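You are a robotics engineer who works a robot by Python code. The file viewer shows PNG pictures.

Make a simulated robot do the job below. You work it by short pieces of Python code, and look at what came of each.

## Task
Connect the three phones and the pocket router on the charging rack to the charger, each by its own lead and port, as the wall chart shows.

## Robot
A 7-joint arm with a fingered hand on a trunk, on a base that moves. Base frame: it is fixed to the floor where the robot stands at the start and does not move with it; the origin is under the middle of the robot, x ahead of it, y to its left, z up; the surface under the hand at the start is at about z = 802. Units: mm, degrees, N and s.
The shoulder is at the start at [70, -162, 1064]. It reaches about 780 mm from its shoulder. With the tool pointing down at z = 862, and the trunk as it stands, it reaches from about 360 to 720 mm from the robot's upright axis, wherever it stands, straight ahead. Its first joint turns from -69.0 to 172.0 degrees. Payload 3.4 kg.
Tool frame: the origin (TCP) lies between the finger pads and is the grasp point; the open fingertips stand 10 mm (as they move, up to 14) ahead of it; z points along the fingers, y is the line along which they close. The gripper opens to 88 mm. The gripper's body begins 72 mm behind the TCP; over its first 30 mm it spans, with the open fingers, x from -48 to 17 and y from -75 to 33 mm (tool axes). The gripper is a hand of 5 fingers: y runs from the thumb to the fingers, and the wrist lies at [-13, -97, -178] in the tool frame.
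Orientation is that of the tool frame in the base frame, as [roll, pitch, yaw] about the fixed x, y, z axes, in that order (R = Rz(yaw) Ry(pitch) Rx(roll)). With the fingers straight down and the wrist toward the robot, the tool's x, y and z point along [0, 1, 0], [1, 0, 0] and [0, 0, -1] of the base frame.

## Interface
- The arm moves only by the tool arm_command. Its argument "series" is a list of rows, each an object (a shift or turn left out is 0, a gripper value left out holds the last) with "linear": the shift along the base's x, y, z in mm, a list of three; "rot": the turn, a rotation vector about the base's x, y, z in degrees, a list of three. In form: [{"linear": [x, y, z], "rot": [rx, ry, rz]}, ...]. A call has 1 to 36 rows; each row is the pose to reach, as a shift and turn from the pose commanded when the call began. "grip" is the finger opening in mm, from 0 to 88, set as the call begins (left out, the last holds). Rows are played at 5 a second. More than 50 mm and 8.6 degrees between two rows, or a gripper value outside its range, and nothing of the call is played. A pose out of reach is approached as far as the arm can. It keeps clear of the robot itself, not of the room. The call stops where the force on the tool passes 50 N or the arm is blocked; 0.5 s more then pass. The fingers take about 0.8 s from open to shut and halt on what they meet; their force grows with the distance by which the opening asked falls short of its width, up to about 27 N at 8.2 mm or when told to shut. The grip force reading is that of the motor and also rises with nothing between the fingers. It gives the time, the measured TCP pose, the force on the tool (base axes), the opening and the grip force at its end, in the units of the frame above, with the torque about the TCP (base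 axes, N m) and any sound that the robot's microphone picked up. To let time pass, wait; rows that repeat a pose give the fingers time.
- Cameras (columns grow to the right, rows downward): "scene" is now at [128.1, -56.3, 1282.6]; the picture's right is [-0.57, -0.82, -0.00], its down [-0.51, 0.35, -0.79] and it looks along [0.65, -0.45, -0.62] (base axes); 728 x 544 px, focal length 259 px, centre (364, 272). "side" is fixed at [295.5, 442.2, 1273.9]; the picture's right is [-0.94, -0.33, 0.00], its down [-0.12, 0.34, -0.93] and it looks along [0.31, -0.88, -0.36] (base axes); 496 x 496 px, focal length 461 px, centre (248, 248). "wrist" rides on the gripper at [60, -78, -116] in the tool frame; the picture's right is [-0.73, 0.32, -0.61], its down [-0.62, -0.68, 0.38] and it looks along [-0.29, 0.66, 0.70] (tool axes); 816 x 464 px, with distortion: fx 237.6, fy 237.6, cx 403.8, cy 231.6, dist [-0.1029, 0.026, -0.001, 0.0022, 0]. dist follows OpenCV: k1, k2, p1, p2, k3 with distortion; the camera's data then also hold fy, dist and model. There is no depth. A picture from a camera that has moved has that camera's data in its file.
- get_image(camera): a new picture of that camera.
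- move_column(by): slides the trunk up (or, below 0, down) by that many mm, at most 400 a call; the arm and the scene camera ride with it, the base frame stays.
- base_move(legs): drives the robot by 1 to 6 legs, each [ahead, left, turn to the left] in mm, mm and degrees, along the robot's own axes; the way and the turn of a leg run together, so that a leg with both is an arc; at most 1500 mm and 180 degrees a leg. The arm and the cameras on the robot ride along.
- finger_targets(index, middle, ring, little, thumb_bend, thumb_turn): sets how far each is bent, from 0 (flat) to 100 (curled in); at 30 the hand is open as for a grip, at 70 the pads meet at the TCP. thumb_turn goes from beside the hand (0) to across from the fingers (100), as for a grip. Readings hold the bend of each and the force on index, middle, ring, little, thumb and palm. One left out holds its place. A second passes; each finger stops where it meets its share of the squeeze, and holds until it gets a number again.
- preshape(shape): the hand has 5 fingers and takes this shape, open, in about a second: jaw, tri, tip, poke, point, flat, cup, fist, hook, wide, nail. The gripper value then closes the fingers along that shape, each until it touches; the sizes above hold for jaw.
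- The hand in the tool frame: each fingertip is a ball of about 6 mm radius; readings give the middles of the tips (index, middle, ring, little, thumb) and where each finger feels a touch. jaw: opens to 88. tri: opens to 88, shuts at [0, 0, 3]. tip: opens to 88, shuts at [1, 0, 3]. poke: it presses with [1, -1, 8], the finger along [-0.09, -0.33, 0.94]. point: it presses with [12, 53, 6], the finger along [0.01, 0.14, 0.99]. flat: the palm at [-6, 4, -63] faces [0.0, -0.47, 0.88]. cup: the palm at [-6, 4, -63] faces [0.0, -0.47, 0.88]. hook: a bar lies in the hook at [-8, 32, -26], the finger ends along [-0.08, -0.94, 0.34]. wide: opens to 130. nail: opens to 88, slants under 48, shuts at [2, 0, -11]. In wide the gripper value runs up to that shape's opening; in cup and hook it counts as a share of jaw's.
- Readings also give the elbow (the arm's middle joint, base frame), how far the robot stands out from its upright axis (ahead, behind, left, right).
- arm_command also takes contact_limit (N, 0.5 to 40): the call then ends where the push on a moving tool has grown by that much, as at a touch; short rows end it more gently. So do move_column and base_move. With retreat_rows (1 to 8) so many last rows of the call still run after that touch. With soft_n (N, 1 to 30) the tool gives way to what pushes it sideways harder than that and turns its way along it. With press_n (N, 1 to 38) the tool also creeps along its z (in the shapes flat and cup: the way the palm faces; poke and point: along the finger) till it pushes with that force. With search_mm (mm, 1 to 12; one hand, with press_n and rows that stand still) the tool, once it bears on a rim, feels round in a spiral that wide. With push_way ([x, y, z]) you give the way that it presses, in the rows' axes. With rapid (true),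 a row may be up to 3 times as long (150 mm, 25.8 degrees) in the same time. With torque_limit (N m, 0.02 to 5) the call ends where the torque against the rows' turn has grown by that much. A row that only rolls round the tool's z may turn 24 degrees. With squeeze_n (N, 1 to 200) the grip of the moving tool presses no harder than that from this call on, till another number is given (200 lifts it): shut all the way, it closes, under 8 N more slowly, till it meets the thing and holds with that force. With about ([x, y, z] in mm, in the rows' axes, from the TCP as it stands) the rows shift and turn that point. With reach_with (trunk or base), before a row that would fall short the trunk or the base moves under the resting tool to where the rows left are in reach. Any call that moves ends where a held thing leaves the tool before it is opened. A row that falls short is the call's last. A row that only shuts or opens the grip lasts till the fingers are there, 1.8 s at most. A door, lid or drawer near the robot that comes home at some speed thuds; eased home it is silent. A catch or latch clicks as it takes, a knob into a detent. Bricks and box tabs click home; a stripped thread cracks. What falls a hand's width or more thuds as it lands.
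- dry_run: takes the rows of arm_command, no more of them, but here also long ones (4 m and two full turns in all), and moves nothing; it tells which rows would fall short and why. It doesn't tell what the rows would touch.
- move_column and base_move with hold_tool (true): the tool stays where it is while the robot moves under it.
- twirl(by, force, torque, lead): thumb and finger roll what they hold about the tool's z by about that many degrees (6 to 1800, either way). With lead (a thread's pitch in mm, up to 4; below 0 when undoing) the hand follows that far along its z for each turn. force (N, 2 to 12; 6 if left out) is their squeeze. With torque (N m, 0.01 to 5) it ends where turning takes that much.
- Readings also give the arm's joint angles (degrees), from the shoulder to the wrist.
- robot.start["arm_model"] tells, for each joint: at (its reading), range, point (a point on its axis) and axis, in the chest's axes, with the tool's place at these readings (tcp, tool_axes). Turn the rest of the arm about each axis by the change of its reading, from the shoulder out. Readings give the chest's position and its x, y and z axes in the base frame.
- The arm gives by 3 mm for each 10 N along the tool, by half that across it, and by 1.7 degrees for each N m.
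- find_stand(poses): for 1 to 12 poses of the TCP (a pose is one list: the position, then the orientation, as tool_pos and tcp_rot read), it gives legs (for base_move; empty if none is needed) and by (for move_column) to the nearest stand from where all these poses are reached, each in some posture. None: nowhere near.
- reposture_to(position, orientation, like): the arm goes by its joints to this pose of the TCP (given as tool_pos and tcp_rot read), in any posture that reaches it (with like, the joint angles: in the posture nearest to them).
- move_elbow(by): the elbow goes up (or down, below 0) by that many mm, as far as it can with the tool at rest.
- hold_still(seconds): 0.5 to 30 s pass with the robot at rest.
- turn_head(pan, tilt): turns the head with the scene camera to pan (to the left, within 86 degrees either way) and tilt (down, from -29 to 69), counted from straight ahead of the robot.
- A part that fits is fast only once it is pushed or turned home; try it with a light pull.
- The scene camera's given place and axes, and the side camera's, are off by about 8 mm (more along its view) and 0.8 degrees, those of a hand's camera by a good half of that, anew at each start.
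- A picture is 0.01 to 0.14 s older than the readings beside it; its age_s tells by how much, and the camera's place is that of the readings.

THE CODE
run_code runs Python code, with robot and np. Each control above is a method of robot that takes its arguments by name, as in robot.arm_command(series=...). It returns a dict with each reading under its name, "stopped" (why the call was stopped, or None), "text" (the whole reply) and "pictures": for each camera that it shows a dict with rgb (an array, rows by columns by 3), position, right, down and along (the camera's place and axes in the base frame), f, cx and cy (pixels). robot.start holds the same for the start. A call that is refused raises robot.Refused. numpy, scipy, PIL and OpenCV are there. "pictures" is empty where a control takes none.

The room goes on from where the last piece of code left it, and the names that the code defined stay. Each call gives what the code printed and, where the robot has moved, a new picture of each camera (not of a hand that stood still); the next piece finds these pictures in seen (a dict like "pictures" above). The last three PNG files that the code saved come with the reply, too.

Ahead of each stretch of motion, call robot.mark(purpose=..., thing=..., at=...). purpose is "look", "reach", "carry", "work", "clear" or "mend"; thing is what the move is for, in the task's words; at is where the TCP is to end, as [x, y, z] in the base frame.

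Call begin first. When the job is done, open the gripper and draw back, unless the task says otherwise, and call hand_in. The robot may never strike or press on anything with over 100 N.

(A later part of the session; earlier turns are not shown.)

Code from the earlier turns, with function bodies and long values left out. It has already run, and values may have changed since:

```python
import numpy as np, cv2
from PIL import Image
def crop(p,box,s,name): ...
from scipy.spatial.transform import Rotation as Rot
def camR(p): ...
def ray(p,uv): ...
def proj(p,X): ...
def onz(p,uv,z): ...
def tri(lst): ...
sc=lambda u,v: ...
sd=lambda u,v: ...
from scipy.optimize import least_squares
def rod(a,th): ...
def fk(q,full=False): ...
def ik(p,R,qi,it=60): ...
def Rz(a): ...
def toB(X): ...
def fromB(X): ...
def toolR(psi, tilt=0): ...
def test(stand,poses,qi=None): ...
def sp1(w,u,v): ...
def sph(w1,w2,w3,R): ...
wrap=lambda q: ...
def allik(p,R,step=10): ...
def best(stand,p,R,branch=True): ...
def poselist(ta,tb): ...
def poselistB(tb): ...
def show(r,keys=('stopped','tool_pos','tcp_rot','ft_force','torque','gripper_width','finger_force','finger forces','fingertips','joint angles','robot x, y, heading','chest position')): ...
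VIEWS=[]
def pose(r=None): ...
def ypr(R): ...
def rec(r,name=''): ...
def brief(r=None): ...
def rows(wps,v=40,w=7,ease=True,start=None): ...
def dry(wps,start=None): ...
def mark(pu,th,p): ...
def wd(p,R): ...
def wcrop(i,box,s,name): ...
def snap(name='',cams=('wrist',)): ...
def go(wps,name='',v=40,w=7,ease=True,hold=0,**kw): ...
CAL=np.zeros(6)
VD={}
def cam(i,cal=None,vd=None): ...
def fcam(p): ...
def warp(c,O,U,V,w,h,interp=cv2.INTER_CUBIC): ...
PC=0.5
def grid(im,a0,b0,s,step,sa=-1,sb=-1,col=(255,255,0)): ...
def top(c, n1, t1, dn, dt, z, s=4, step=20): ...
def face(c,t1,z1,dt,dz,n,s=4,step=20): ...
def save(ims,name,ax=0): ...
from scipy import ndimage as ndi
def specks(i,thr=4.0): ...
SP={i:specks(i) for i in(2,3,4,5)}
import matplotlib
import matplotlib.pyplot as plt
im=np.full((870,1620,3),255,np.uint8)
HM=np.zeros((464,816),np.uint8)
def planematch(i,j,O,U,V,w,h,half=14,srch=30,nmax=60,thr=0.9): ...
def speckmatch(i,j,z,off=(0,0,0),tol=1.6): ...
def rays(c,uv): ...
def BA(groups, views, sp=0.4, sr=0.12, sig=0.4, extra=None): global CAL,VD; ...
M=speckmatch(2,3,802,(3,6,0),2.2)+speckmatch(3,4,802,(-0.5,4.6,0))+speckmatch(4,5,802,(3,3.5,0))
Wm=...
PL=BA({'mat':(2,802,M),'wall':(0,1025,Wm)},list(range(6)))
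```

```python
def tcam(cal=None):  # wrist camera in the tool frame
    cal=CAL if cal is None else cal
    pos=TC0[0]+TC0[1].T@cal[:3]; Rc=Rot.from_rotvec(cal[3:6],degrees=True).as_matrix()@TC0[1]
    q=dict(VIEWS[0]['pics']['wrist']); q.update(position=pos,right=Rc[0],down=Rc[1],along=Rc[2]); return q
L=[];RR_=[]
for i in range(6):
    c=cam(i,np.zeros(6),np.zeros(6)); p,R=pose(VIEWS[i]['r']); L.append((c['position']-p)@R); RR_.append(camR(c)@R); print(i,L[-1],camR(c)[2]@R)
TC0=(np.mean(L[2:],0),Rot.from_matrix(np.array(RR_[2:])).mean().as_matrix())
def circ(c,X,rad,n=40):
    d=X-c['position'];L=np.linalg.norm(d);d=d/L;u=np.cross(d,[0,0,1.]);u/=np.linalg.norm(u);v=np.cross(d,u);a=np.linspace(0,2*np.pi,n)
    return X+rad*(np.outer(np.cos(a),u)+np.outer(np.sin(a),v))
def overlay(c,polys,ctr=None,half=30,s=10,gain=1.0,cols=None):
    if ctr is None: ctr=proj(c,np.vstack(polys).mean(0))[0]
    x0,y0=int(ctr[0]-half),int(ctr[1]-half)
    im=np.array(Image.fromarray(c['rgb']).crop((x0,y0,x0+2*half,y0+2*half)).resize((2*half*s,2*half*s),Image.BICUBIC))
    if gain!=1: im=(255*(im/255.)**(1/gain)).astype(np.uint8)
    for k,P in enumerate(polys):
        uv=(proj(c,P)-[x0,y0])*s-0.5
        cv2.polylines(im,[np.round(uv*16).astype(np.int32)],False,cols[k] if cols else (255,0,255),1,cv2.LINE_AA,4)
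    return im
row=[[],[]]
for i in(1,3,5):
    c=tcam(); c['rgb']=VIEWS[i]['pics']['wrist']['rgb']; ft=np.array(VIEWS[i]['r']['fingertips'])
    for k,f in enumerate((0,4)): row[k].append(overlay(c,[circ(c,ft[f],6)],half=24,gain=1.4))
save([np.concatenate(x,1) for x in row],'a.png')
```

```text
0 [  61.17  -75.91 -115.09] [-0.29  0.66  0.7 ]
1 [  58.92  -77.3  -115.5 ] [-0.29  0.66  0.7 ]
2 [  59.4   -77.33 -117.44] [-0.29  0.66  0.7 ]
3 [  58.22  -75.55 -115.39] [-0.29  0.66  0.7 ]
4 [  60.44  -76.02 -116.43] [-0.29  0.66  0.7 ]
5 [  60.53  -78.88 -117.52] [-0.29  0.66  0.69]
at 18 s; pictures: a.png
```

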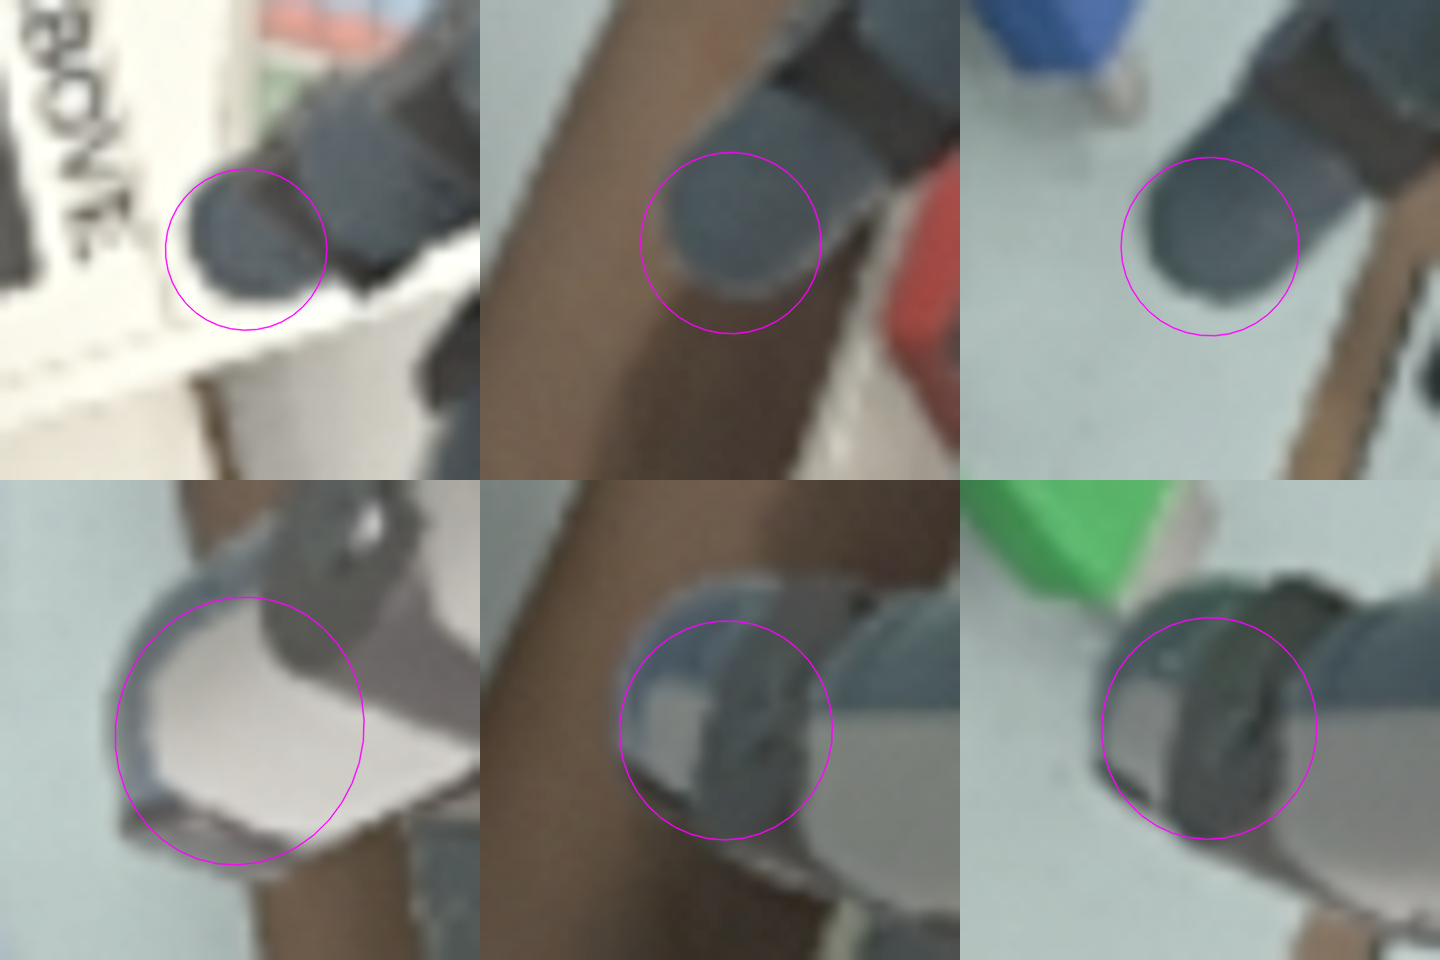

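```python
TC0=(np.array([60.,-78,-116]),TC0[1])
def campose(c,tc):
    R=camR(c).T@camR(tc); return c['position']-R@tc['position'],R
def rematch():
    z=PL['mat'][0]; M=[]
    for i in SP:
        for j in SP:
            if j>i: M+=speckmatch(i,j,z,tol=0.9)
    Wm=[]
    for i,j in[(0,1),(0,2),(0,3),(0,4),(1,2),(1,3),(2,3),(1,4),(4,5),(1,5)]:
        a=PL['wall'][1]/1000
        Wm+=planematch(i,j,[PL['wall'][0]-a*150,150,1250],[.7*a,-.7,0],[0,0,-.7],760,520,half=16,srch=5)
    return M,Wm
M,Wm=rematch()
# extra: flat mats seen from far views, and the leaning poster
Pm=[]
Image.fromarray(np.concatenate([warp(cam(i),[930,520,1040],[0,-.7,0],[-.7*.41,0,-.7*.91],560,400) for i in(0,1,2)],1)).save('b.png')
PL=BA({'mat':(2,802,M),'wall':(0,1025,Wm)},list(range(6)),sp=1.2,sr=0.15,sig=0.2)
for i in range(6):
    p,R=pose(VIEWS[i]['r']); pc,Rc=campose(cam(i,np.zeros(6),np.zeros(6)),tcam(np.zeros(6))); pb,Rb=campose(cam(i),tcam())
    print(i,'read',p,ypr(R),'cam',pc,ypr(Rc),'BA',pb,ypr(Rb))
```

```text
CAL [ 1.84 -0.    4.16  0.11 -0.    0.53] +- [2.75 1.03 1.94 0.18 0.1  0.14]
 view 0 [-1.26  0.05  2.2  -0.07  0.05  0.11]
 view 1 [ 0.18  0.4  -0.28 -0.02  0.02  0.05]
 view 2 [ 0.76 -0.    0.32 -0.01 -0.02 -0.04]
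 view 3 [-1.16 -0.64 -0.06 -0.02 -0.03 -0.03]
 view 4 [ 0.53  0.63  0.29  0.06 -0.01 -0.02]
 view 5 [-0.23 -0.4  -0.41  0.03  0.01  0.06]
  mat 61 [807.48  -0.  ] +- 3.56 mad px 0.055854913679542234
  wall 71 [1037.83    9.08] +- 1.95 mad px 0.0247737564679491
0 read [ 452.86  -58.33 1118.3 ] [109.9  -0.2   0. ] cam [ 454.27  -56.76 1117.32] [109.84  -0.15   0.09] BA [ 453.01  -56.71 1119.52] [109.95  -0.1    0.16]
1 read [ 680.47   69.21 1118.9 ] [140.   -0.1   0. ] cam [ 681.88   68.61 1118.43] [139.94   0.05   0.09] BA [ 682.06   69.02 1118.15] [139.99   0.05   0.12]
2 read [749.07  46.5  884.7 ] [171.7  24.8  -0.4] cam [748.98  47.22 886.14] [171.73  24.73  -0.4 ] BA [749.74  47.22 886.46] [171.69  24.76  -0.39]
3 read [754.98 -76.17 876.2 ] [178.3  25.1   0. ] cam [756.89 -73.88 876.27] [178.35  25.09   0.1 ] BA [755.74 -74.53 876.2 ] [178.33  25.12   0.12]
4 read [ 750.48 -215.84  867.4 ] [164.8  25.1   0. ] cam [ 750.51 -213.88  867.64] [164.78  25.13   0.02] BA [ 751.03 -213.25  867.93] [164.73  25.13  -0.04]
5 read [ 725.11 -301.37  836.6 ] [90.  25.1  0.2] cam [ 724.38 -300.32  837.99] [89.95 25.15  0.08] BA [ 724.15 -300.71  837.59] [90.01 25.12  0.09]
at 18 s; pictures: b.png
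```

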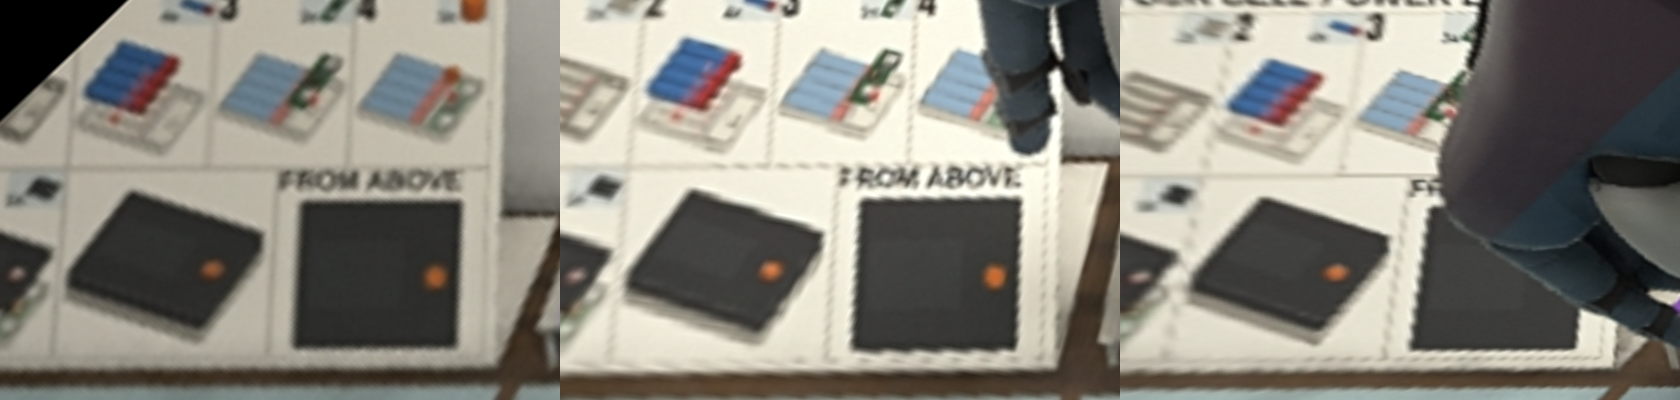

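```python
def samp(img,uv):
    return np.stack([ndi.map_coordinates(img[...,k],[uv[...,1]-PC,uv[...,0]-PC],order=1,mode='nearest') for k in range(img.shape[2])],-1)
def edgefind(img,uv,nrm,rng=3.0,prior=None):
    t=np.arange(-rng-1,rng+1.01,0.25); S=samp(img,uv[:,None]+t[None,:,None]*nrm[:,None])
    G=np.linalg.norm(ndi.gaussian_filter1d(S,2.0,axis=1,order=1,mode='nearest'),axis=2)*4
    Gw=G*np.exp(-0.5*(t/(prior or rng*1.5))**2); Gw[:,np.abs(t)>rng]=0
    k=Gw.argmax(1); out=[];
    for a,g in zip(k,G):
        while 1<a<len(t)-2 and max(g[a-1],g[a+1])>g[a]: a+=1 if g[a+1]>g[a-1] else -1
        den=g[a-1]-2*g[a]+g[a+1]; out.append((t[a]+(0.25*(g[a-1]-g[a+1])/(2*den) if den<0 else 0),g[a]))
    return np.array(out)
FT=[]
for i,f,a0,a1 in [(0,0,80,200),(1,0,70,210),(2,0,60,220),(3,0,60,220),(4,0,60,220),(5,0,60,220),(0,4,165,250),(1,4,165,250),(2,4,175,265),(3,4,175,265),(4,4,175,265),(5,4,175,215)]:
    c=tcam(); ft=np.array(VIEWS[i]['r']['fingertips'])[f]; img=VIEWS[i]['pics']['wrist']['rgb'].astype(np.float32)
    ctr=proj(c,ft)[0]+[1.2,-1.5]; rad=(5.1 if f==0 else 6.8)*237.6/np.linalg.norm(ft-c['position'])*(1.08 if (f==4 and i<2) else 1)
    a=np.radians(np.linspace(a0,a1,14)); nr=np.c_[np.cos(a),np.sin(a)]; uv=ctr+rad*nr
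    e=edgefind(img,uv,nr,3.0); E=uv+e[:,:1]*nr
    FT.append((i,f,ft,rays(c,E)))
def tipres(cal,rad):
    c=tcam(cal);out=[]
    for i,f,ft,d in FT:
        D=d@camR(c);D=D/np.linalg.norm(D,axis=1)[:,None]
        out.append(np.linalg.norm(np.cross(ft-c['position'],D),axis=1)-rad[0 if f==0 else 1])
    return out
def fitfun(x): return np.concatenate(tipres(np.r_[x[:3],CAL[3:]],x[3:]))
s=least_squares(fitfun,np.r_[CAL[:3],5.2,6.8],loss='soft_l1',f_scale=0.3); print(s.x,np.sqrt(np.diag(np.linalg.inv(s.jac.T@s.jac)))*0.3*3)
print([round(float(np.median(o)),2) for o in tipres(np.r_[s.x[:3],CAL[3:]],s.x[3:])])
row=[[],[]]
for i in(1,3,5):
    c=tcam(np.r_[s.x[:3],CAL[3:]]); c['rgb']=VIEWS[i]['pics']['wrist']['rgb']; ft=np.array(VIEWS[i]['r']['fingertips'])
    for k,f in enumerate((0,4)): row[k].append(overlay(c,[circ(c,ft[f],s.x[3+k])],half=24,gain=1.4))
save([np.concatenate(x,1) for x in row],'a.png'); TIPFIT=s.x.copy()
```

```text
[-0.67  1.27  8.66  5.61  7.21] [0.43 0.43 1.49 0.4  0.32]
[-0.27, 0.31, 0.41, -0.12, -0.15, -0.01, -0.26, -0.14, 0.05, 0.16, 1.31, 0.01]
at 18 s; pictures: a.png
```

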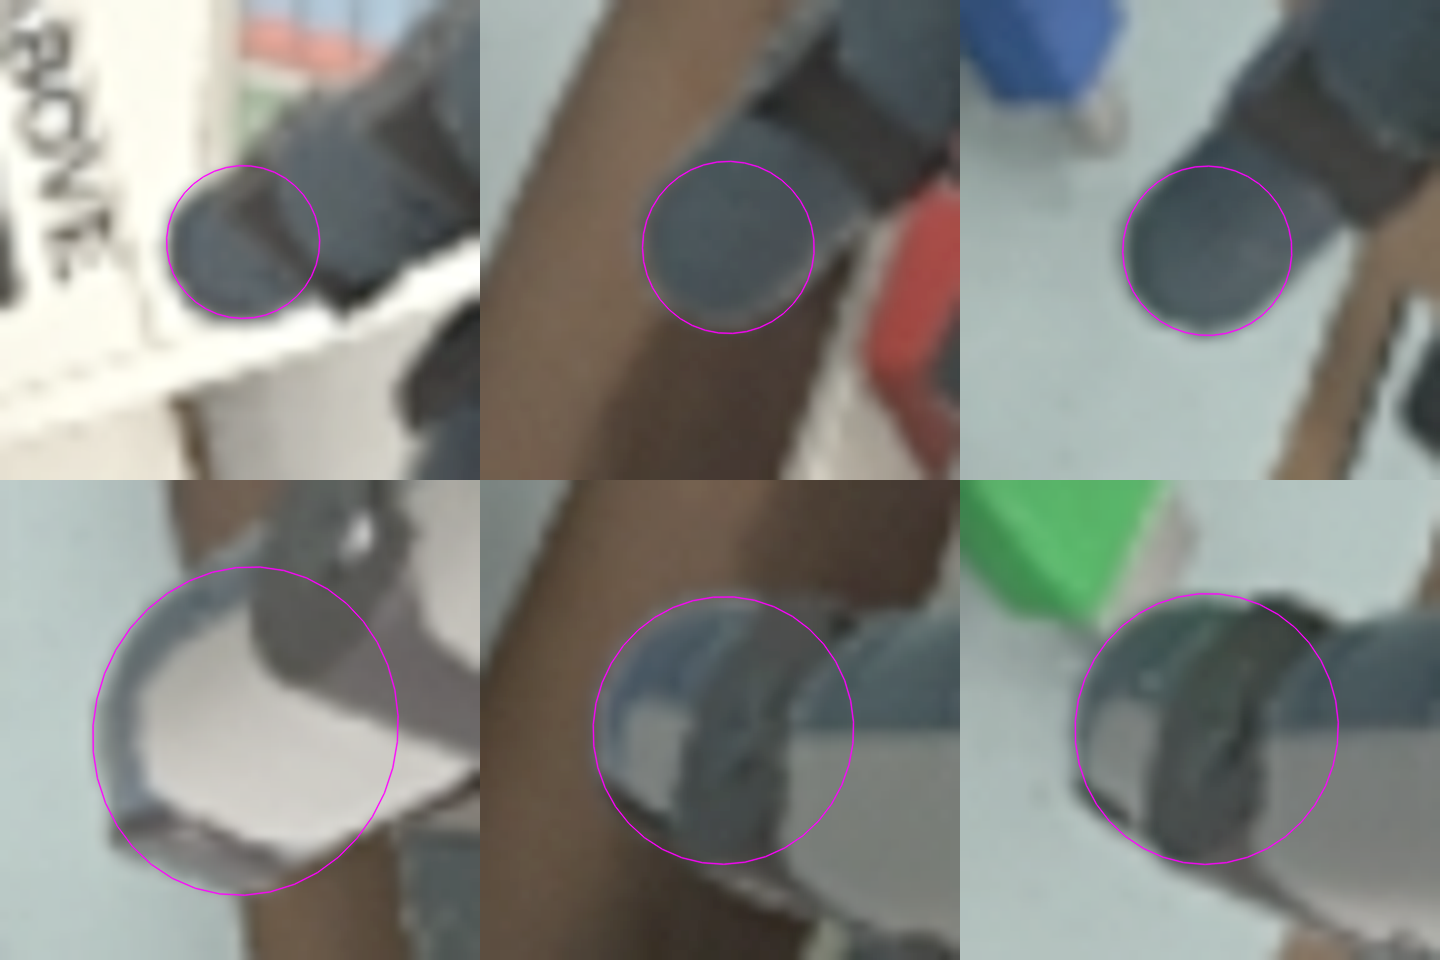

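```python
def extra(cal):
    o=tipres(cal,(5.5,7.0)); out=[]
    for f in(0,4):
        v=np.array([[x[:5].mean(),x[-5:].mean()] for x,F in zip(o,FT) if F[1]==f and not(f==4 and F[0]==4)]).ravel()
        out+=list((v-v.mean())/0.5)+[v.mean()/0.4]
    return np.array(out)
PL=BA({'mat':(2,802,M),'wall':(0,1025,Wm)},list(range(6)),sp=0.7,sr=0.1,sig=0.15,extra=extra)
print(tcam()['position'])
ZM=PL['mat'][0]
def plugR(yaw,pitch=0,roll=0): return Rot.from_euler('ZYX',[yaw,-pitch,roll],degrees=True).as_matrix()
# plug frame: origin at the middle of the body's front face, x toward the tip
def boxedges(x0,x1,w,h):
    E=[]
    for sy in(-1,1):
        for sz in(-1,1): E.append(([x0,sy*w/2,sz*h/2],[x1,sy*w/2,sz*h/2],[0,sy,0],[0,0,sz]))
    for x,sx in((x0,-1),(x1,1)):
        for sz in(-1,1): E.append(([x,-w/2,sz*h/2],[x,w/2,sz*h/2],[sx,0,0],[0,0,sz]))
        for sy in(-1,1): E.append(([x,sy*w/2,-h/2],[x,sy*w/2,h/2],[sx,0,0],[0,sy,0]))
    return [np.array(e,float) for e in E]
def visedges(c,o,R,E):
    cp=(c['position']-o)@R; out=[]
    for k,e in enumerate(E):
        f=[(cp-e[0])@e[2]>0,(cp-e[0])@e[3]>0]
        if any(f): out.append((k,not all(f)))
    return out
def plugpolys(c,o,R,dim):
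    L,W,H,l,w,h=dim; P=[]
    for E in(boxedges(-L,0,W,H),boxedges(0,l,w,h)):
        P+=[E[k][:2]@R.T+o for k,sil in visedges(c,o,R,E)]
    return P
dimA=(24,16,8,10,12,4.5)
o=np.array([723.5,-321,ZM+4]);R=plugR(-90)
save([overlay(cam(i),plugpolys(cam(i),o,R,dimA),half=50,s=8) for i in(4,5)],'a.png',1)
save([top(cam(i),800,-260,170,100,ZM+8,6,10) for i in(4,5)],'b.png',1)
```

```text
CAL [-0.37  0.71  6.    0.13 -0.01  0.54] +- [0.36 0.37 0.67 0.1  0.07 0.08]
 view 0 [-1.01 -0.13  1.83 -0.04 -0.01  0.07]
 view 1 [ 0.4   0.22 -0.05 -0.   -0.02  0.06]
 view 2 [ 0.59  0.02  0.18 -0.01 -0.02 -0.03]
 view 3 [-1.37 -0.77 -0.12 -0.04 -0.01 -0.03]
 view 4 [ 0.26  0.5   0.3   0.05  0.01 -0.03]
 view 5 [ 0.19  0.05 -0.43  0.03 -0.01  0.05]
  mat 61 [804.41   0.  ] +- 0.8 mad px 0.05630431762790413
  wall 71 [1038.71    8.14] +- 1.16 mad px 0.02458873172656395
[  58.09  -74.66 -111.33]
at 18 s; pictures: a.png, b.png
```

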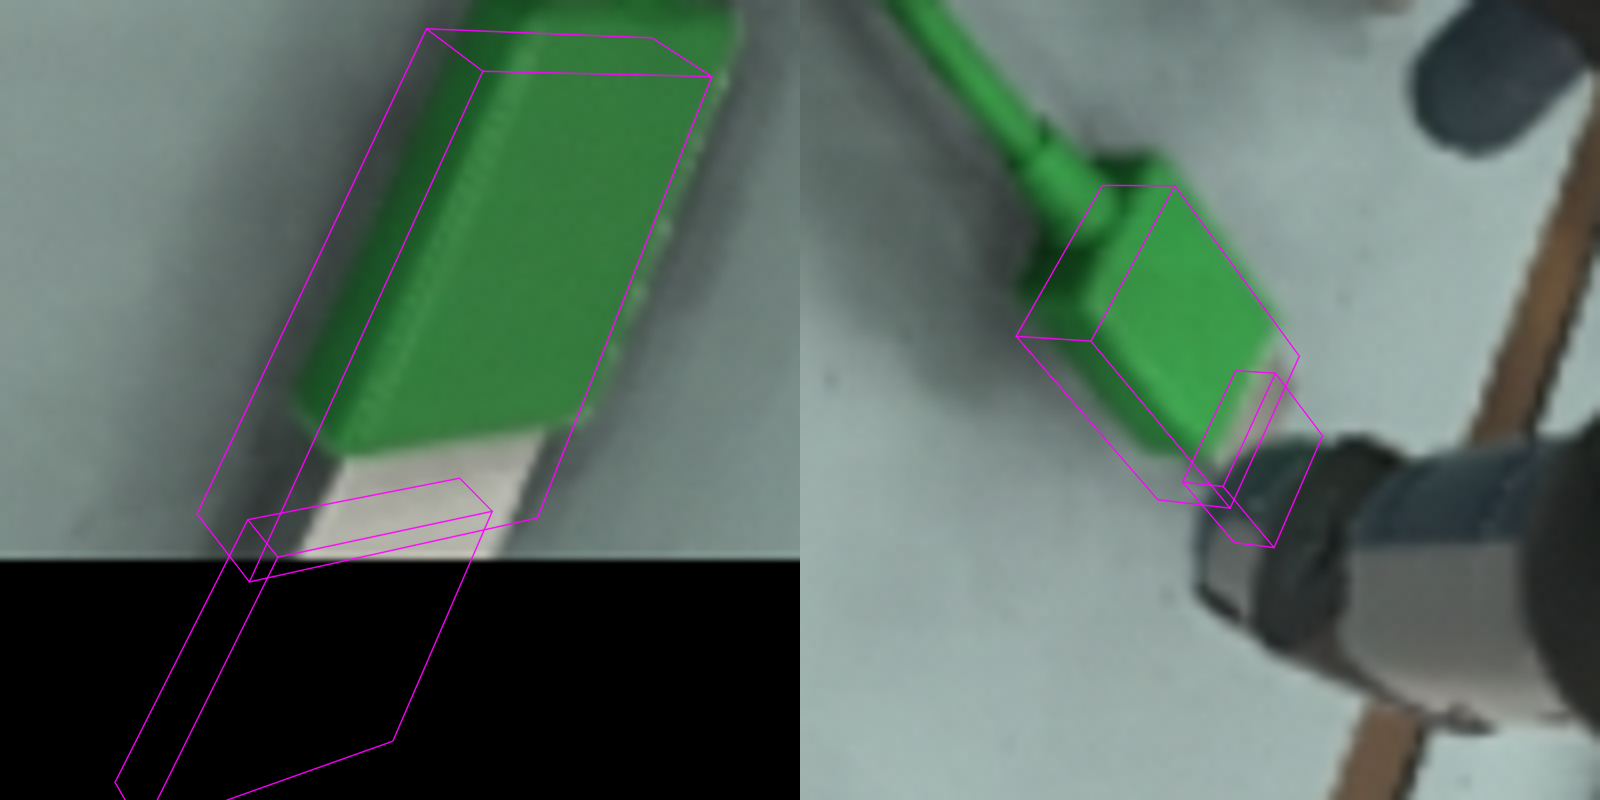

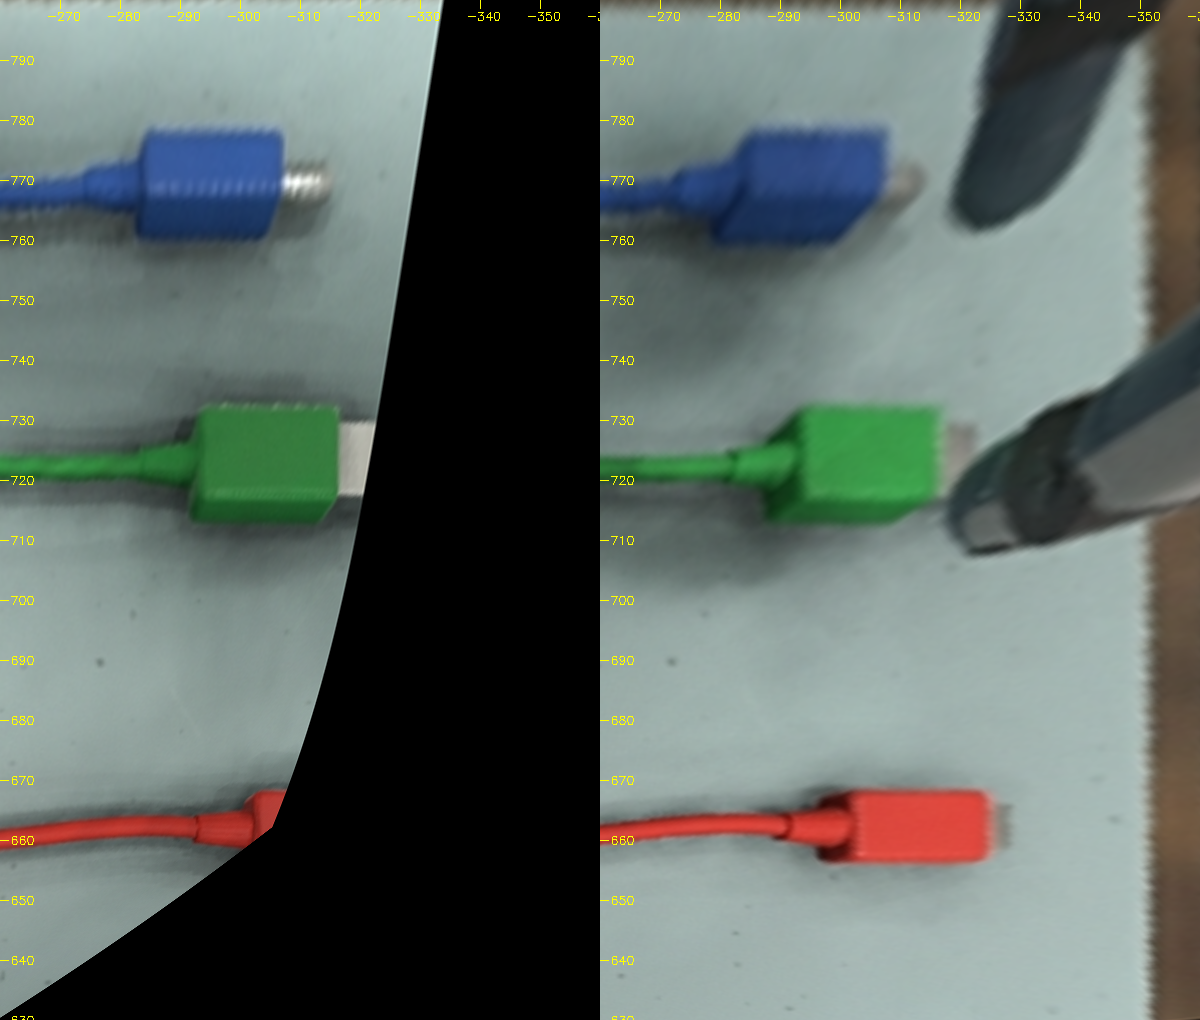

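```python
from scipy.spatial import ConvexHull
def bodyV(L,W,H,b=1.0):
    V=[]
    for x,sx in((-L,1),(0,-1)):
        for sy in(-1,1):
            for sz in(-1,1):
                V+=[[x,sy*(W/2-b),sz*(H/2-b)],[x+sx*b,sy*W/2,sz*(H/2-b)],[x+sx*b,sy*(W/2-b),sz*H/2]]
    return np.array(V)
def cylV(x0,x1,r0,r1,n=24):
    a=np.arange(n)*2*np.pi/n
    return np.vstack([np.c_[np.full(n,x),r*np.cos(a),r*np.sin(a)] for x,r in((x0,r0),(x1,r1))])
def boxV(x0,x1,w,h): return np.array([[x,y*w/2,z*h/2] for x in(x0,x1) for y in(-1,1) for z in(-1,1)],float)
def parts(d):
    P=[bodyV(d['L'],d['W'],d['H'],d['b']),cylV(-d['L']-d['rl'],-d['L'],d['r0'],d['r1'])]
    P.append(cylV(0,d['l'],d['w']/2,d['w']/2) if d.get('round') else boxV(0,d['l'],d['w'],d['h']))
    return P
def hullpolys(c,o,R,d):
    out=[]
    for V in parts(d):
        X=V@R.T+o; h=ConvexHull(proj(c,X)).vertices; out.append(X[np.r_[h,h[0]]])
    return out
def silsamples(c,o,R,d,mask=None,use=(0,1,2),step=1.2):
    Ps=parts(d); UV=[proj(c,V@R.T+o) for V in Ps]; Hs=[ConvexHull(u).vertices for u in UV]; out=[]
    cont=[u[h].astype(np.float32) for u,h in zip(UV,Hs)]
    for k in use:
        h=Hs[k]
        for a,b in zip(h,np.roll(h,-1)):
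            e=UV[k][b]-UV[k][a]; L=np.linalg.norm(e)
            if L<3: continue
            if k==1 and abs(Ps[1][a][0]-Ps[1][b][0])<1: continue
            nr=np.array([e[1],-e[0]])/L
            for f in np.linspace(1/L,1-1/L,max(2,int(L/step))):
                uv=UV[k][a]+f*e
                if not(4<uv[0]<c['rgb'].shape[1]-4 and 4<uv[1]<c['rgb'].shape[0]-4): continue
                if mask is not None and mask[int(uv[1]),int(uv[0])]: continue
                if k>0 and cv2.pointPolygonTest(cont[0],tuple(map(float,uv)),True)>-1.5: continue
                if k==0 and cv2.pointPolygonTest(cont[1],tuple(map(float,uv)),True)>-1.5: continue
                out.append((k,a,b,f,uv,nr))
    return out
def chroma(img,col):
    r_,g_,b_=[img[...,k].astype(np.float32) for k in range(3)]
    return {'green':g_-np.maximum(r_,b_),'red':r_-np.maximum(g_,b_),'blue':b_-np.maximum(r_,g_),'yellow':np.minimum(r_,g_)-b_}[col]
def fitplug(items,d,free=(),posefree=('n','t','yaw'),its=4,rng=(4,2.5,1.5,1.5),use=(0,1,2),prior=None,verbose=True):
    # items: list of dict(col, x=[n,t,z,yaw,pitch,roll], cams=[(cam,mask)], ontable)
    names=['n','t','z','yaw','pitch','roll']; idx=[names.index(k) for k in posefree]; d=dict(d)
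    def unpack(v):
        dd=dict(d); dd.update(dict(zip(free,v[:len(free)]))); xs=[]
        for m,it in enumerate(items):
            x=np.array(it['x'],float); x[idx]=v[len(free)+m*len(idx):len(free)+(m+1)*len(idx)]
            if it.get('ontable'): x[2]=ZM+dd['H']/2
            xs.append(x)
        return dd,xs
    v=np.r_[[d[k] for k in free],np.concatenate([np.array(it['x'],float)[idx] for it in items])]; v0=v.copy()
    for itn in range(its):
        dd,xs=unpack(v); obs=[]
        for m,it in enumerate(items):
            for c,mask in it['cams']:
                S=silsamples(c,xs[m][:3],plugR(*xs[m][3:]),dd,mask,use)
                if not S: continue
                uv=np.array([s[4] for s in S]);nr=np.array([s[5] for s in S]);kk=np.array([s[0] for s in S])
                img=c['rgb'].astype(np.float32); rg=rng[min(itn,len(rng)-1)]
                ch=chroma(img,it['col'])[...,None]; chs=np.clip(ch/(img.max(2)[...,None]+15),0,0.45)*250
                e=edgefind(np.concatenate([img*0.5,chs],2),uv,nr,rg); e2=edgefind(img,uv,nr,rg); e[kk==2]=e2[kk==2]
                E=uv+e[:,:1]*nr; ok=(e[:,1]>5)&(np.abs(e[:,0])<rg+.5)
                ok&=(kk==2)|(samp(chs,E-1.5*nr)[:,0]-samp(chs,E+1.5*nr)[:,0]>12)
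                if ok.any(): obs.append((m,c,[s for s,o_ in zip(S,ok) if o_],E[ok],nr[ok]))
        def res(v,pri=True):
            dd,xs=unpack(v);Ps=parts(dd);out=[]
            for m,c,S,E,nr in obs:
                X=np.array([Ps[k][a]*(1-f)+Ps[k][b]*f for k,a,b,f,_,_ in S])@plugR(*xs[m][3:]).T+xs[m][:3]
                out.append(((proj(c,X)-E)*nr).sum(1))
            o_=np.concatenate(out)
            if not pri: return o_
            o_=np.sign(o_)*np.sqrt(2*np.log1p((o_/0.35)**2/2))*0.5
            return np.r_[o_,(v-v0)/np.r_[[2.0]*len(free),np.tile([10,10,10,20,20,20],1)[idx].tolist()*len(items)],prior(xs,dd) if prior else []]
        s=least_squares(res,v); v=s.x
    dd,xs=unpack(v); sd_=np.sqrt(np.diag(np.linalg.inv(s.jac.T@s.jac))); o_=res(v,False)
    if verbose: print({k:round(float(dd[k]),2) for k in free},'n',len(o_),'mad',np.median(np.abs(o_)).round(2),'sd',sd_); [print('  ',it['col'],x) for it,x in zip(items,xs)]
    for it,x in zip(items,xs): it['x']=x; it['obs']=[o for o in obs if items[o[0]] is it]
    return dd
def showfit(it,d,half=40,s=8,gain=1.2):
    ims=[]
    for c,mask in it['cams']:
        x=it['x']; P=hullpolys(c,x[:3],plugR(*x[3:]),d); ctr=proj(c,x[:3]+plugR(*x[3:])@[-10,0,0])[0]
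        im=overlay(c,P,ctr,half,s,gain); x0,y0=int(ctr[0]-half),int(ctr[1]-half)
        for m,c2,S,E,nr in it.get('obs',[]):
            if c2 is c:
                for e in E: cv2.circle(im,(int((e[0]-x0)*s),int((e[1]-y0)*s)),1,(0,255,255),-1)
        ims.append(im)
    return ims
def handmask(i,grow=2):
    c=tcam(); ft=np.array(VIEWS[i]['r']['fingertips']); m=np.zeros((464,816),np.uint8)
    tp=proj(c,ft[4])[0]
    cv2.fillConvexPoly(m,cv2.convexHull(np.vstack([proj(c,circ(c,ft[4],7.5)),[[tp[0]+40,tp[1]-14],[440,335],[tp[0]+10,tp[1]+16]]]).astype(np.int32)),255)
    cv2.fillPoly(m,[np.array([(424,292),(432,268),(428,262),(445,240),(470,195),(490,170),(816,170),(816,464),(600,464),(520,310),(445,340),(420,330)],np.int32)],255)
    return cv2.dilate(m,np.ones((2*grow+1,2*grow+1),np.uint8))
dA=dict(L=23,W=15.5,H=8,b=1.0,rl=9,r0=2.2,r1=3,l=10,w=12,h=4.5)
gA=dict(col='green',x=[724.5,-316.5,0,-90,0,0],cams=[(cam(4),None),(cam(5),handmask(5))],ontable=True)
rA=dict(col='red',x=[660,83,0,90,0,0],cams=[(cam(2),None),(cam(3),None)],ontable=True)
bA=dict(col='blue',x=[770,100,0,90,0,0],cams=[(cam(2),None)],ontable=True)
dA=fitplug([gA,rA,bA],dA,free=('L','W','H','r0','r1','l','w'),its=6,rng=(5,4,3,2,1.5))
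save([np.concatenate(showfit(gA,dA,45,7),1),np.concatenate([showfit(rA,dA,45,7)[0],showfit(bA,dA,45,7)[0]],1)],'a.png')
```

```text
{'L': 23.35, 'W': 15.84, 'H': 8.36, 'r0': 2.53, 'r1': 3.78, 'l': 8.17, 'w': 11.98} n 522 mad 0.15 sd [0.13 0.1  0.15 0.12 0.17 0.17 0.17 0.08 0.08 0.2  0.08 0.15 0.25 0.21 0.21 0.66]
   green [ 724.81 -316.66  808.59  -90.71    0.      0.  ]
   red [663.77  82.52 808.59  90.02   0.     0.  ]
   blue [770.46 101.41 808.59  90.48   0.     0.  ]
at 18 s; pictures: a.png
```

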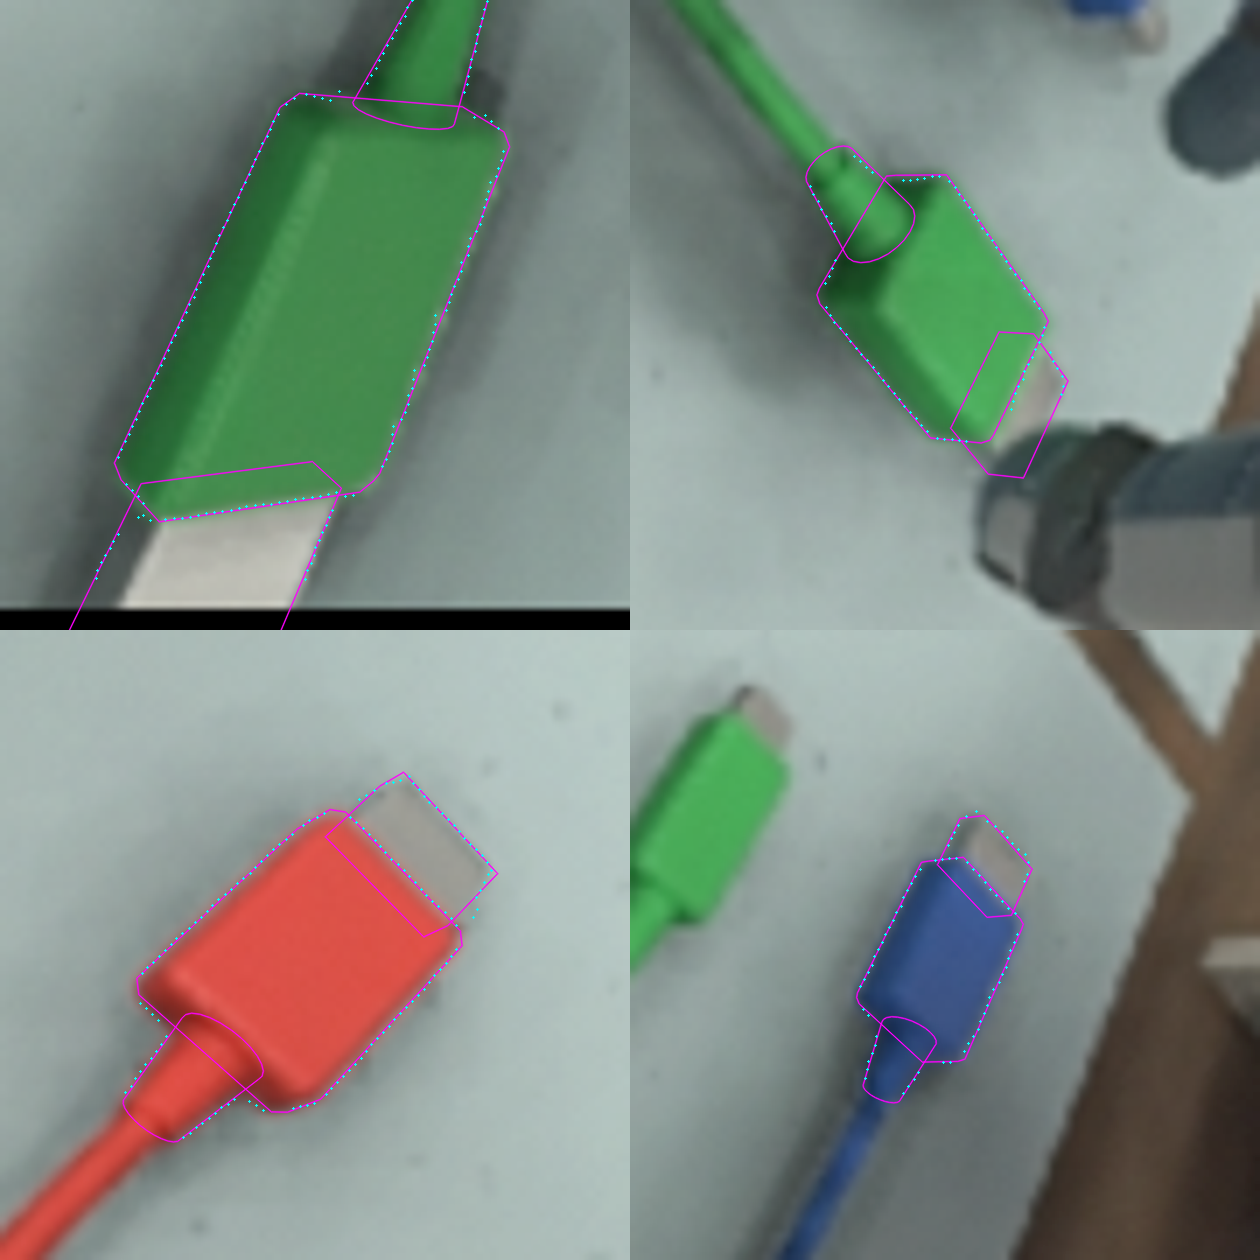

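```python
def vpose(i=None):
    i=len(VIEWS)-1 if i is None else i
    return campose(cam(i),tcam())
EST={'p':None}
def go(wps,name='',v=40,w=7,ease=True,hold=0,start=None,**kw):
    s=rows(wps,v,w,ease,start=start or vpose()); s+= [s[-1]]*hold
    r=rec(robot.arm_command(series=s,**kw),name); i=snap(name)
    pr,Rr=pose(r); pc,Rc=campose(cam(i,vd=np.zeros(6)),tcam()); VD[i]=np.r_[(pr-pc)/2,0,0,0]
    brief(r); return r
PINCH=np.array([0,0,3.4])
def grasppose(x,back,tilt=25,hz=6.5):
    R=toolR(x[3]+180,-tilt); g=x[:3]+plugR(x[3])@[-back,0,0]; g[2]=ZM+hz
    return g-R@PINCH,R
print(vpose(5)[0])
p,R=grasppose(gA['x'],12); print(p)
mark('reach','green lead, charger plug',p)
r=go([(p+[0,0,9],R),(p+[0,0,-4],R)],'down greenA',v=6,ease=False,contact_limit=3,grip=27)
print(r['text']); print(vpose()[0])
wcrop(-1,(330,220,470,350),9,'a.png')
```

```text
[ 724.56 -300.27  837.57]
[ 724.97 -303.22  813.99]
t 19.4 stop stopped in row 5: the force on the tool changed by as much as was asked; the commanded pose now lies on the row's line, as far along as the tool got | p [ 724.64 -302.72  812.1 ] ypr [89.5 25.2  0.1] | F [-0.14  0.38  1.7 ] T [0.03 0.01 0.01] | w 25.3 ff 0.1 [1.0, 0.0, 0.0, 0.1, 0.6, 0.0] | q [  9.  95. -84. 126.   5. -74. 123.] view 6
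    touch [[2.2, 21.9, 9.8], None, None, None, [1.5, -23.4, 10.0]]
    joints allow a turn about the tool's z of [10.0, -170.0]
    stopped in row 5 the force on the tool changed by as much as was asked; the commanded pose now lies on the row's line, as far along as the tool got
time: 19.4
tool_pos: [577.4, -532.3, 812.1]
tcp_rot: [-179.9, 25.2, 69.5]
ft_force: [0.0, 0.4, 1.7]
torque: [0.03, 0.0, 0.01]
gripper_width: 25.3
finger_force: 0.1
shape: tip
bend: [57.0, 93.0, 95.0, 96.0, 59.0, 100.0]
finger forces: [1.0, 0.0, 0.0, 0.1, 0.6, 0.0]
fingertips: [[-0.5, 19.4, 4.0], [-7.6, -3.1, -39.5], [-20.5, -5.3, -46.2], [-30.3, -6.9, -52.0], [-1.3, -20.0, 3.5]]
touch: [[2.2, 21.9, 9.8], -, -, -, [1.5, -23.4, 10.0]]
joint angles: [9.1, 94.7, -83.7, 125.7, 4.7, -74.0, 123.2]
elbow: [509.8, -562.4, 1208.3]
joints allow a turn about the tool's z of: [10.0, -170.0]
trunk travel left (down, up): [-699.0, 241.0]
robot x, y, heading: [209.5, -191.1, 29.9]
stands out: [261.0, 261.0, 261.0, 538.0]
chest position: [211.6, -194.3, 1210.8]
chest axes: [[0.8664, 0.4993, 0.0004], [-0.4993, 0.8664, 0.0022], [0.0007, -0.0021, 1.0]]
head pan, tilt: [-34.6, 37.9]
stopped in row 5: the force on the tool changed by as much as was asked; the commanded pose now lies on the row's line, as far along as the tool got
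[ 725.23 -302.22  812.69]
at 19 s; pictures: scene, wrist, side, a.png
```

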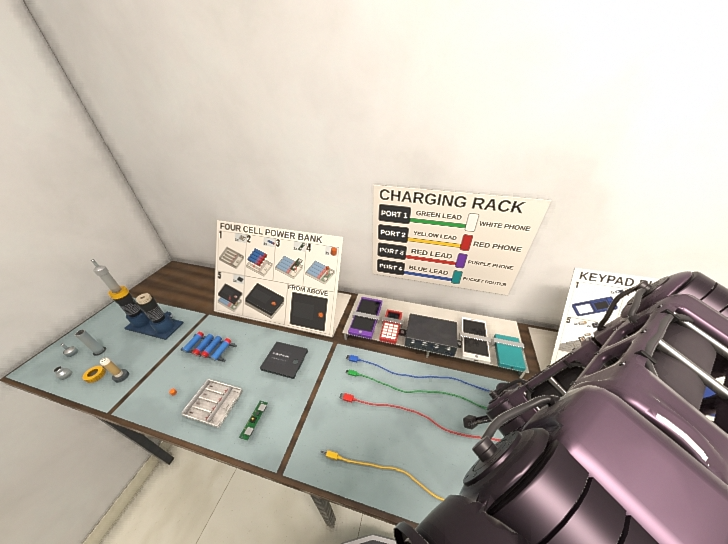

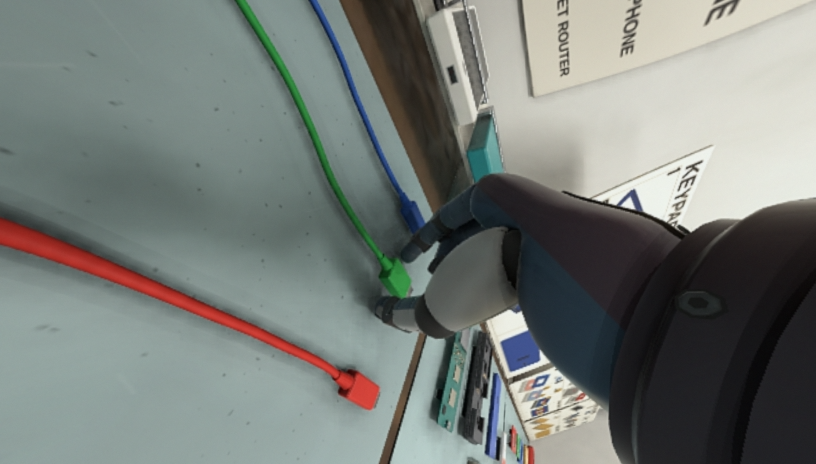

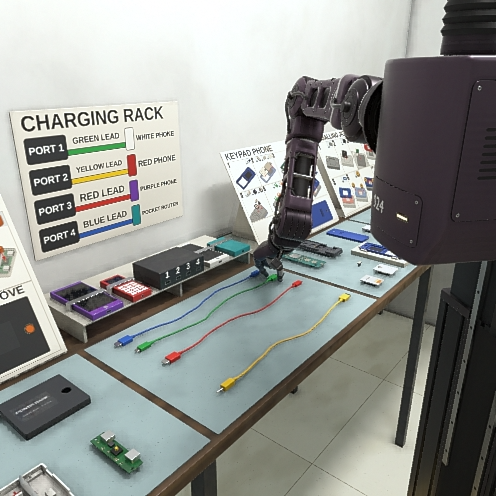

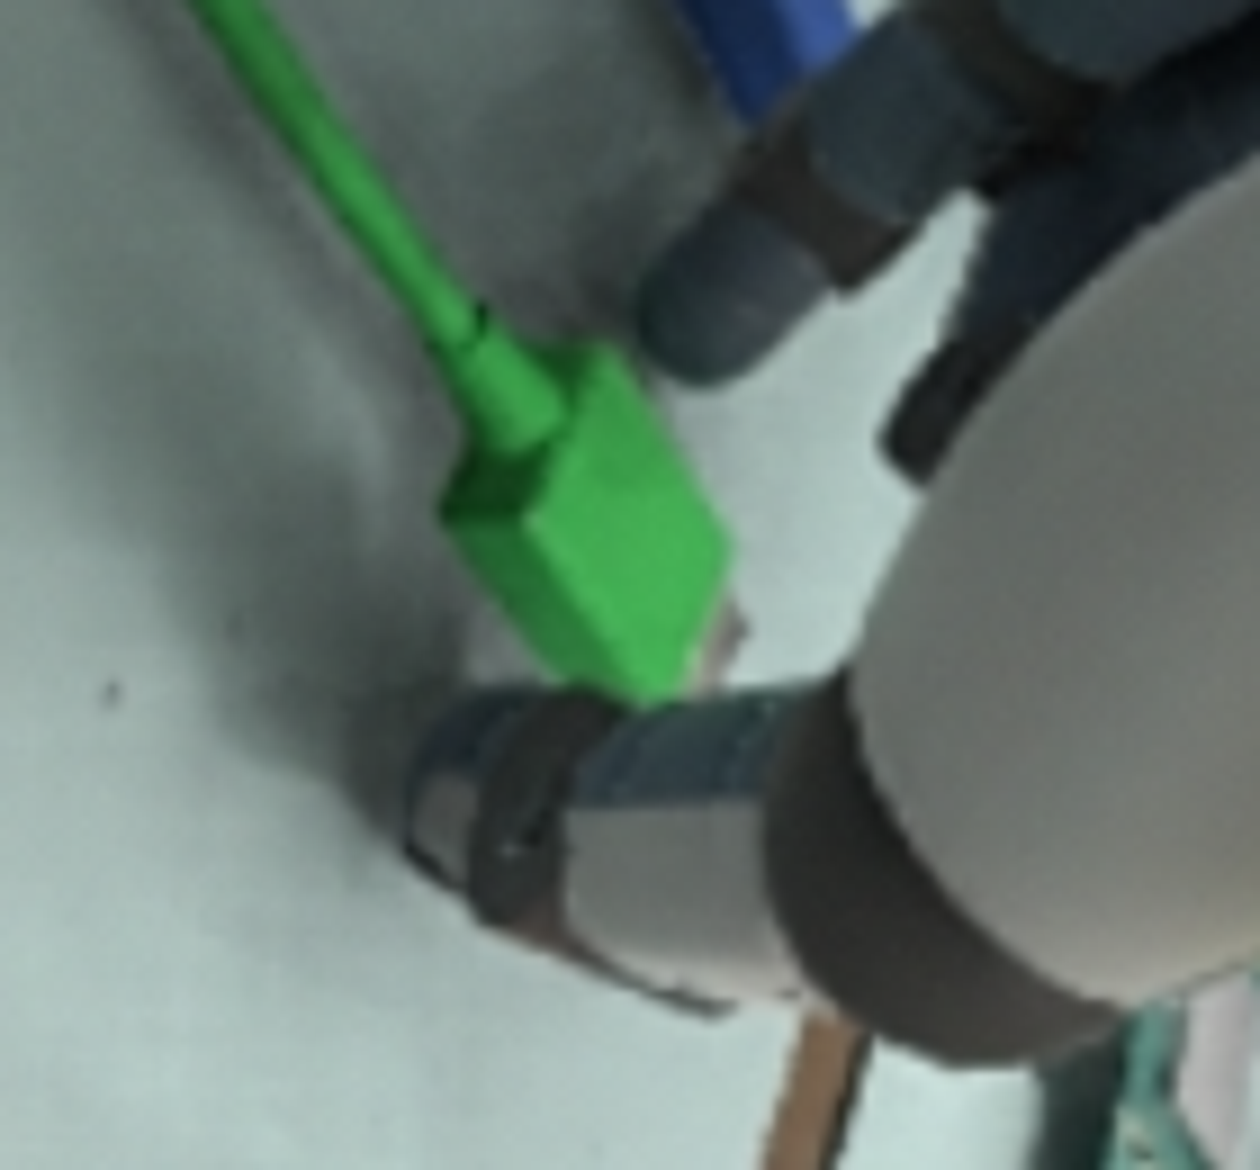

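```python
def still(n=1,name='',**kw):
    r=rec(robot.arm_command(series=[{'linear':[0,0,0]}]*n,**kw),name); i=snap(name)
    pr,Rr=pose(r); pc,Rc=campose(cam(i,vd=np.zeros(6)),tcam()); VD[i]=np.r_[(pr-pc)/2,0,0,0]
    brief(r); return r
r=still(1,'pinch greenA',grip=0,squeeze_n=20,press_n=2.5,push_way=[0,0,-1])
print(r['fingertips'],r['bend'])
wcrop(-1,(330,220,470,350),9,'a.png')
```

```text
t 20.3 stop None | p [ 726.25 -303.94  812.9 ] ypr [89.5 25.1 -0.1] | F [1.18 0.85 2.2 ] T [ 0.01 -0.05  0.  ] | w 6.0 ff 19.7 [7.9, 0.0, 0.0, 0.0, 5.5, 0.0] | q [  9.  95. -84. 126.   5. -74. 123.] view 7
    touch [[0.9, 8.9, 5.9], None, None, None, [0.3, -9.1, 3.0]]
    joints allow a turn about the tool's z of [10.0, -170.0]
[[-0.2, 10.9, 4.3], [-7.6, -3.1, -39.5], [-20.5, -5.3, -46.2], [-30.3, -6.9, -52.0], [-0.3, -12.7, 2.3]] [63.0, 93.0, 95.0, 96.0, 66.0, 100.0]
at 20 s; pictures: scene, wrist, side, a.png
```

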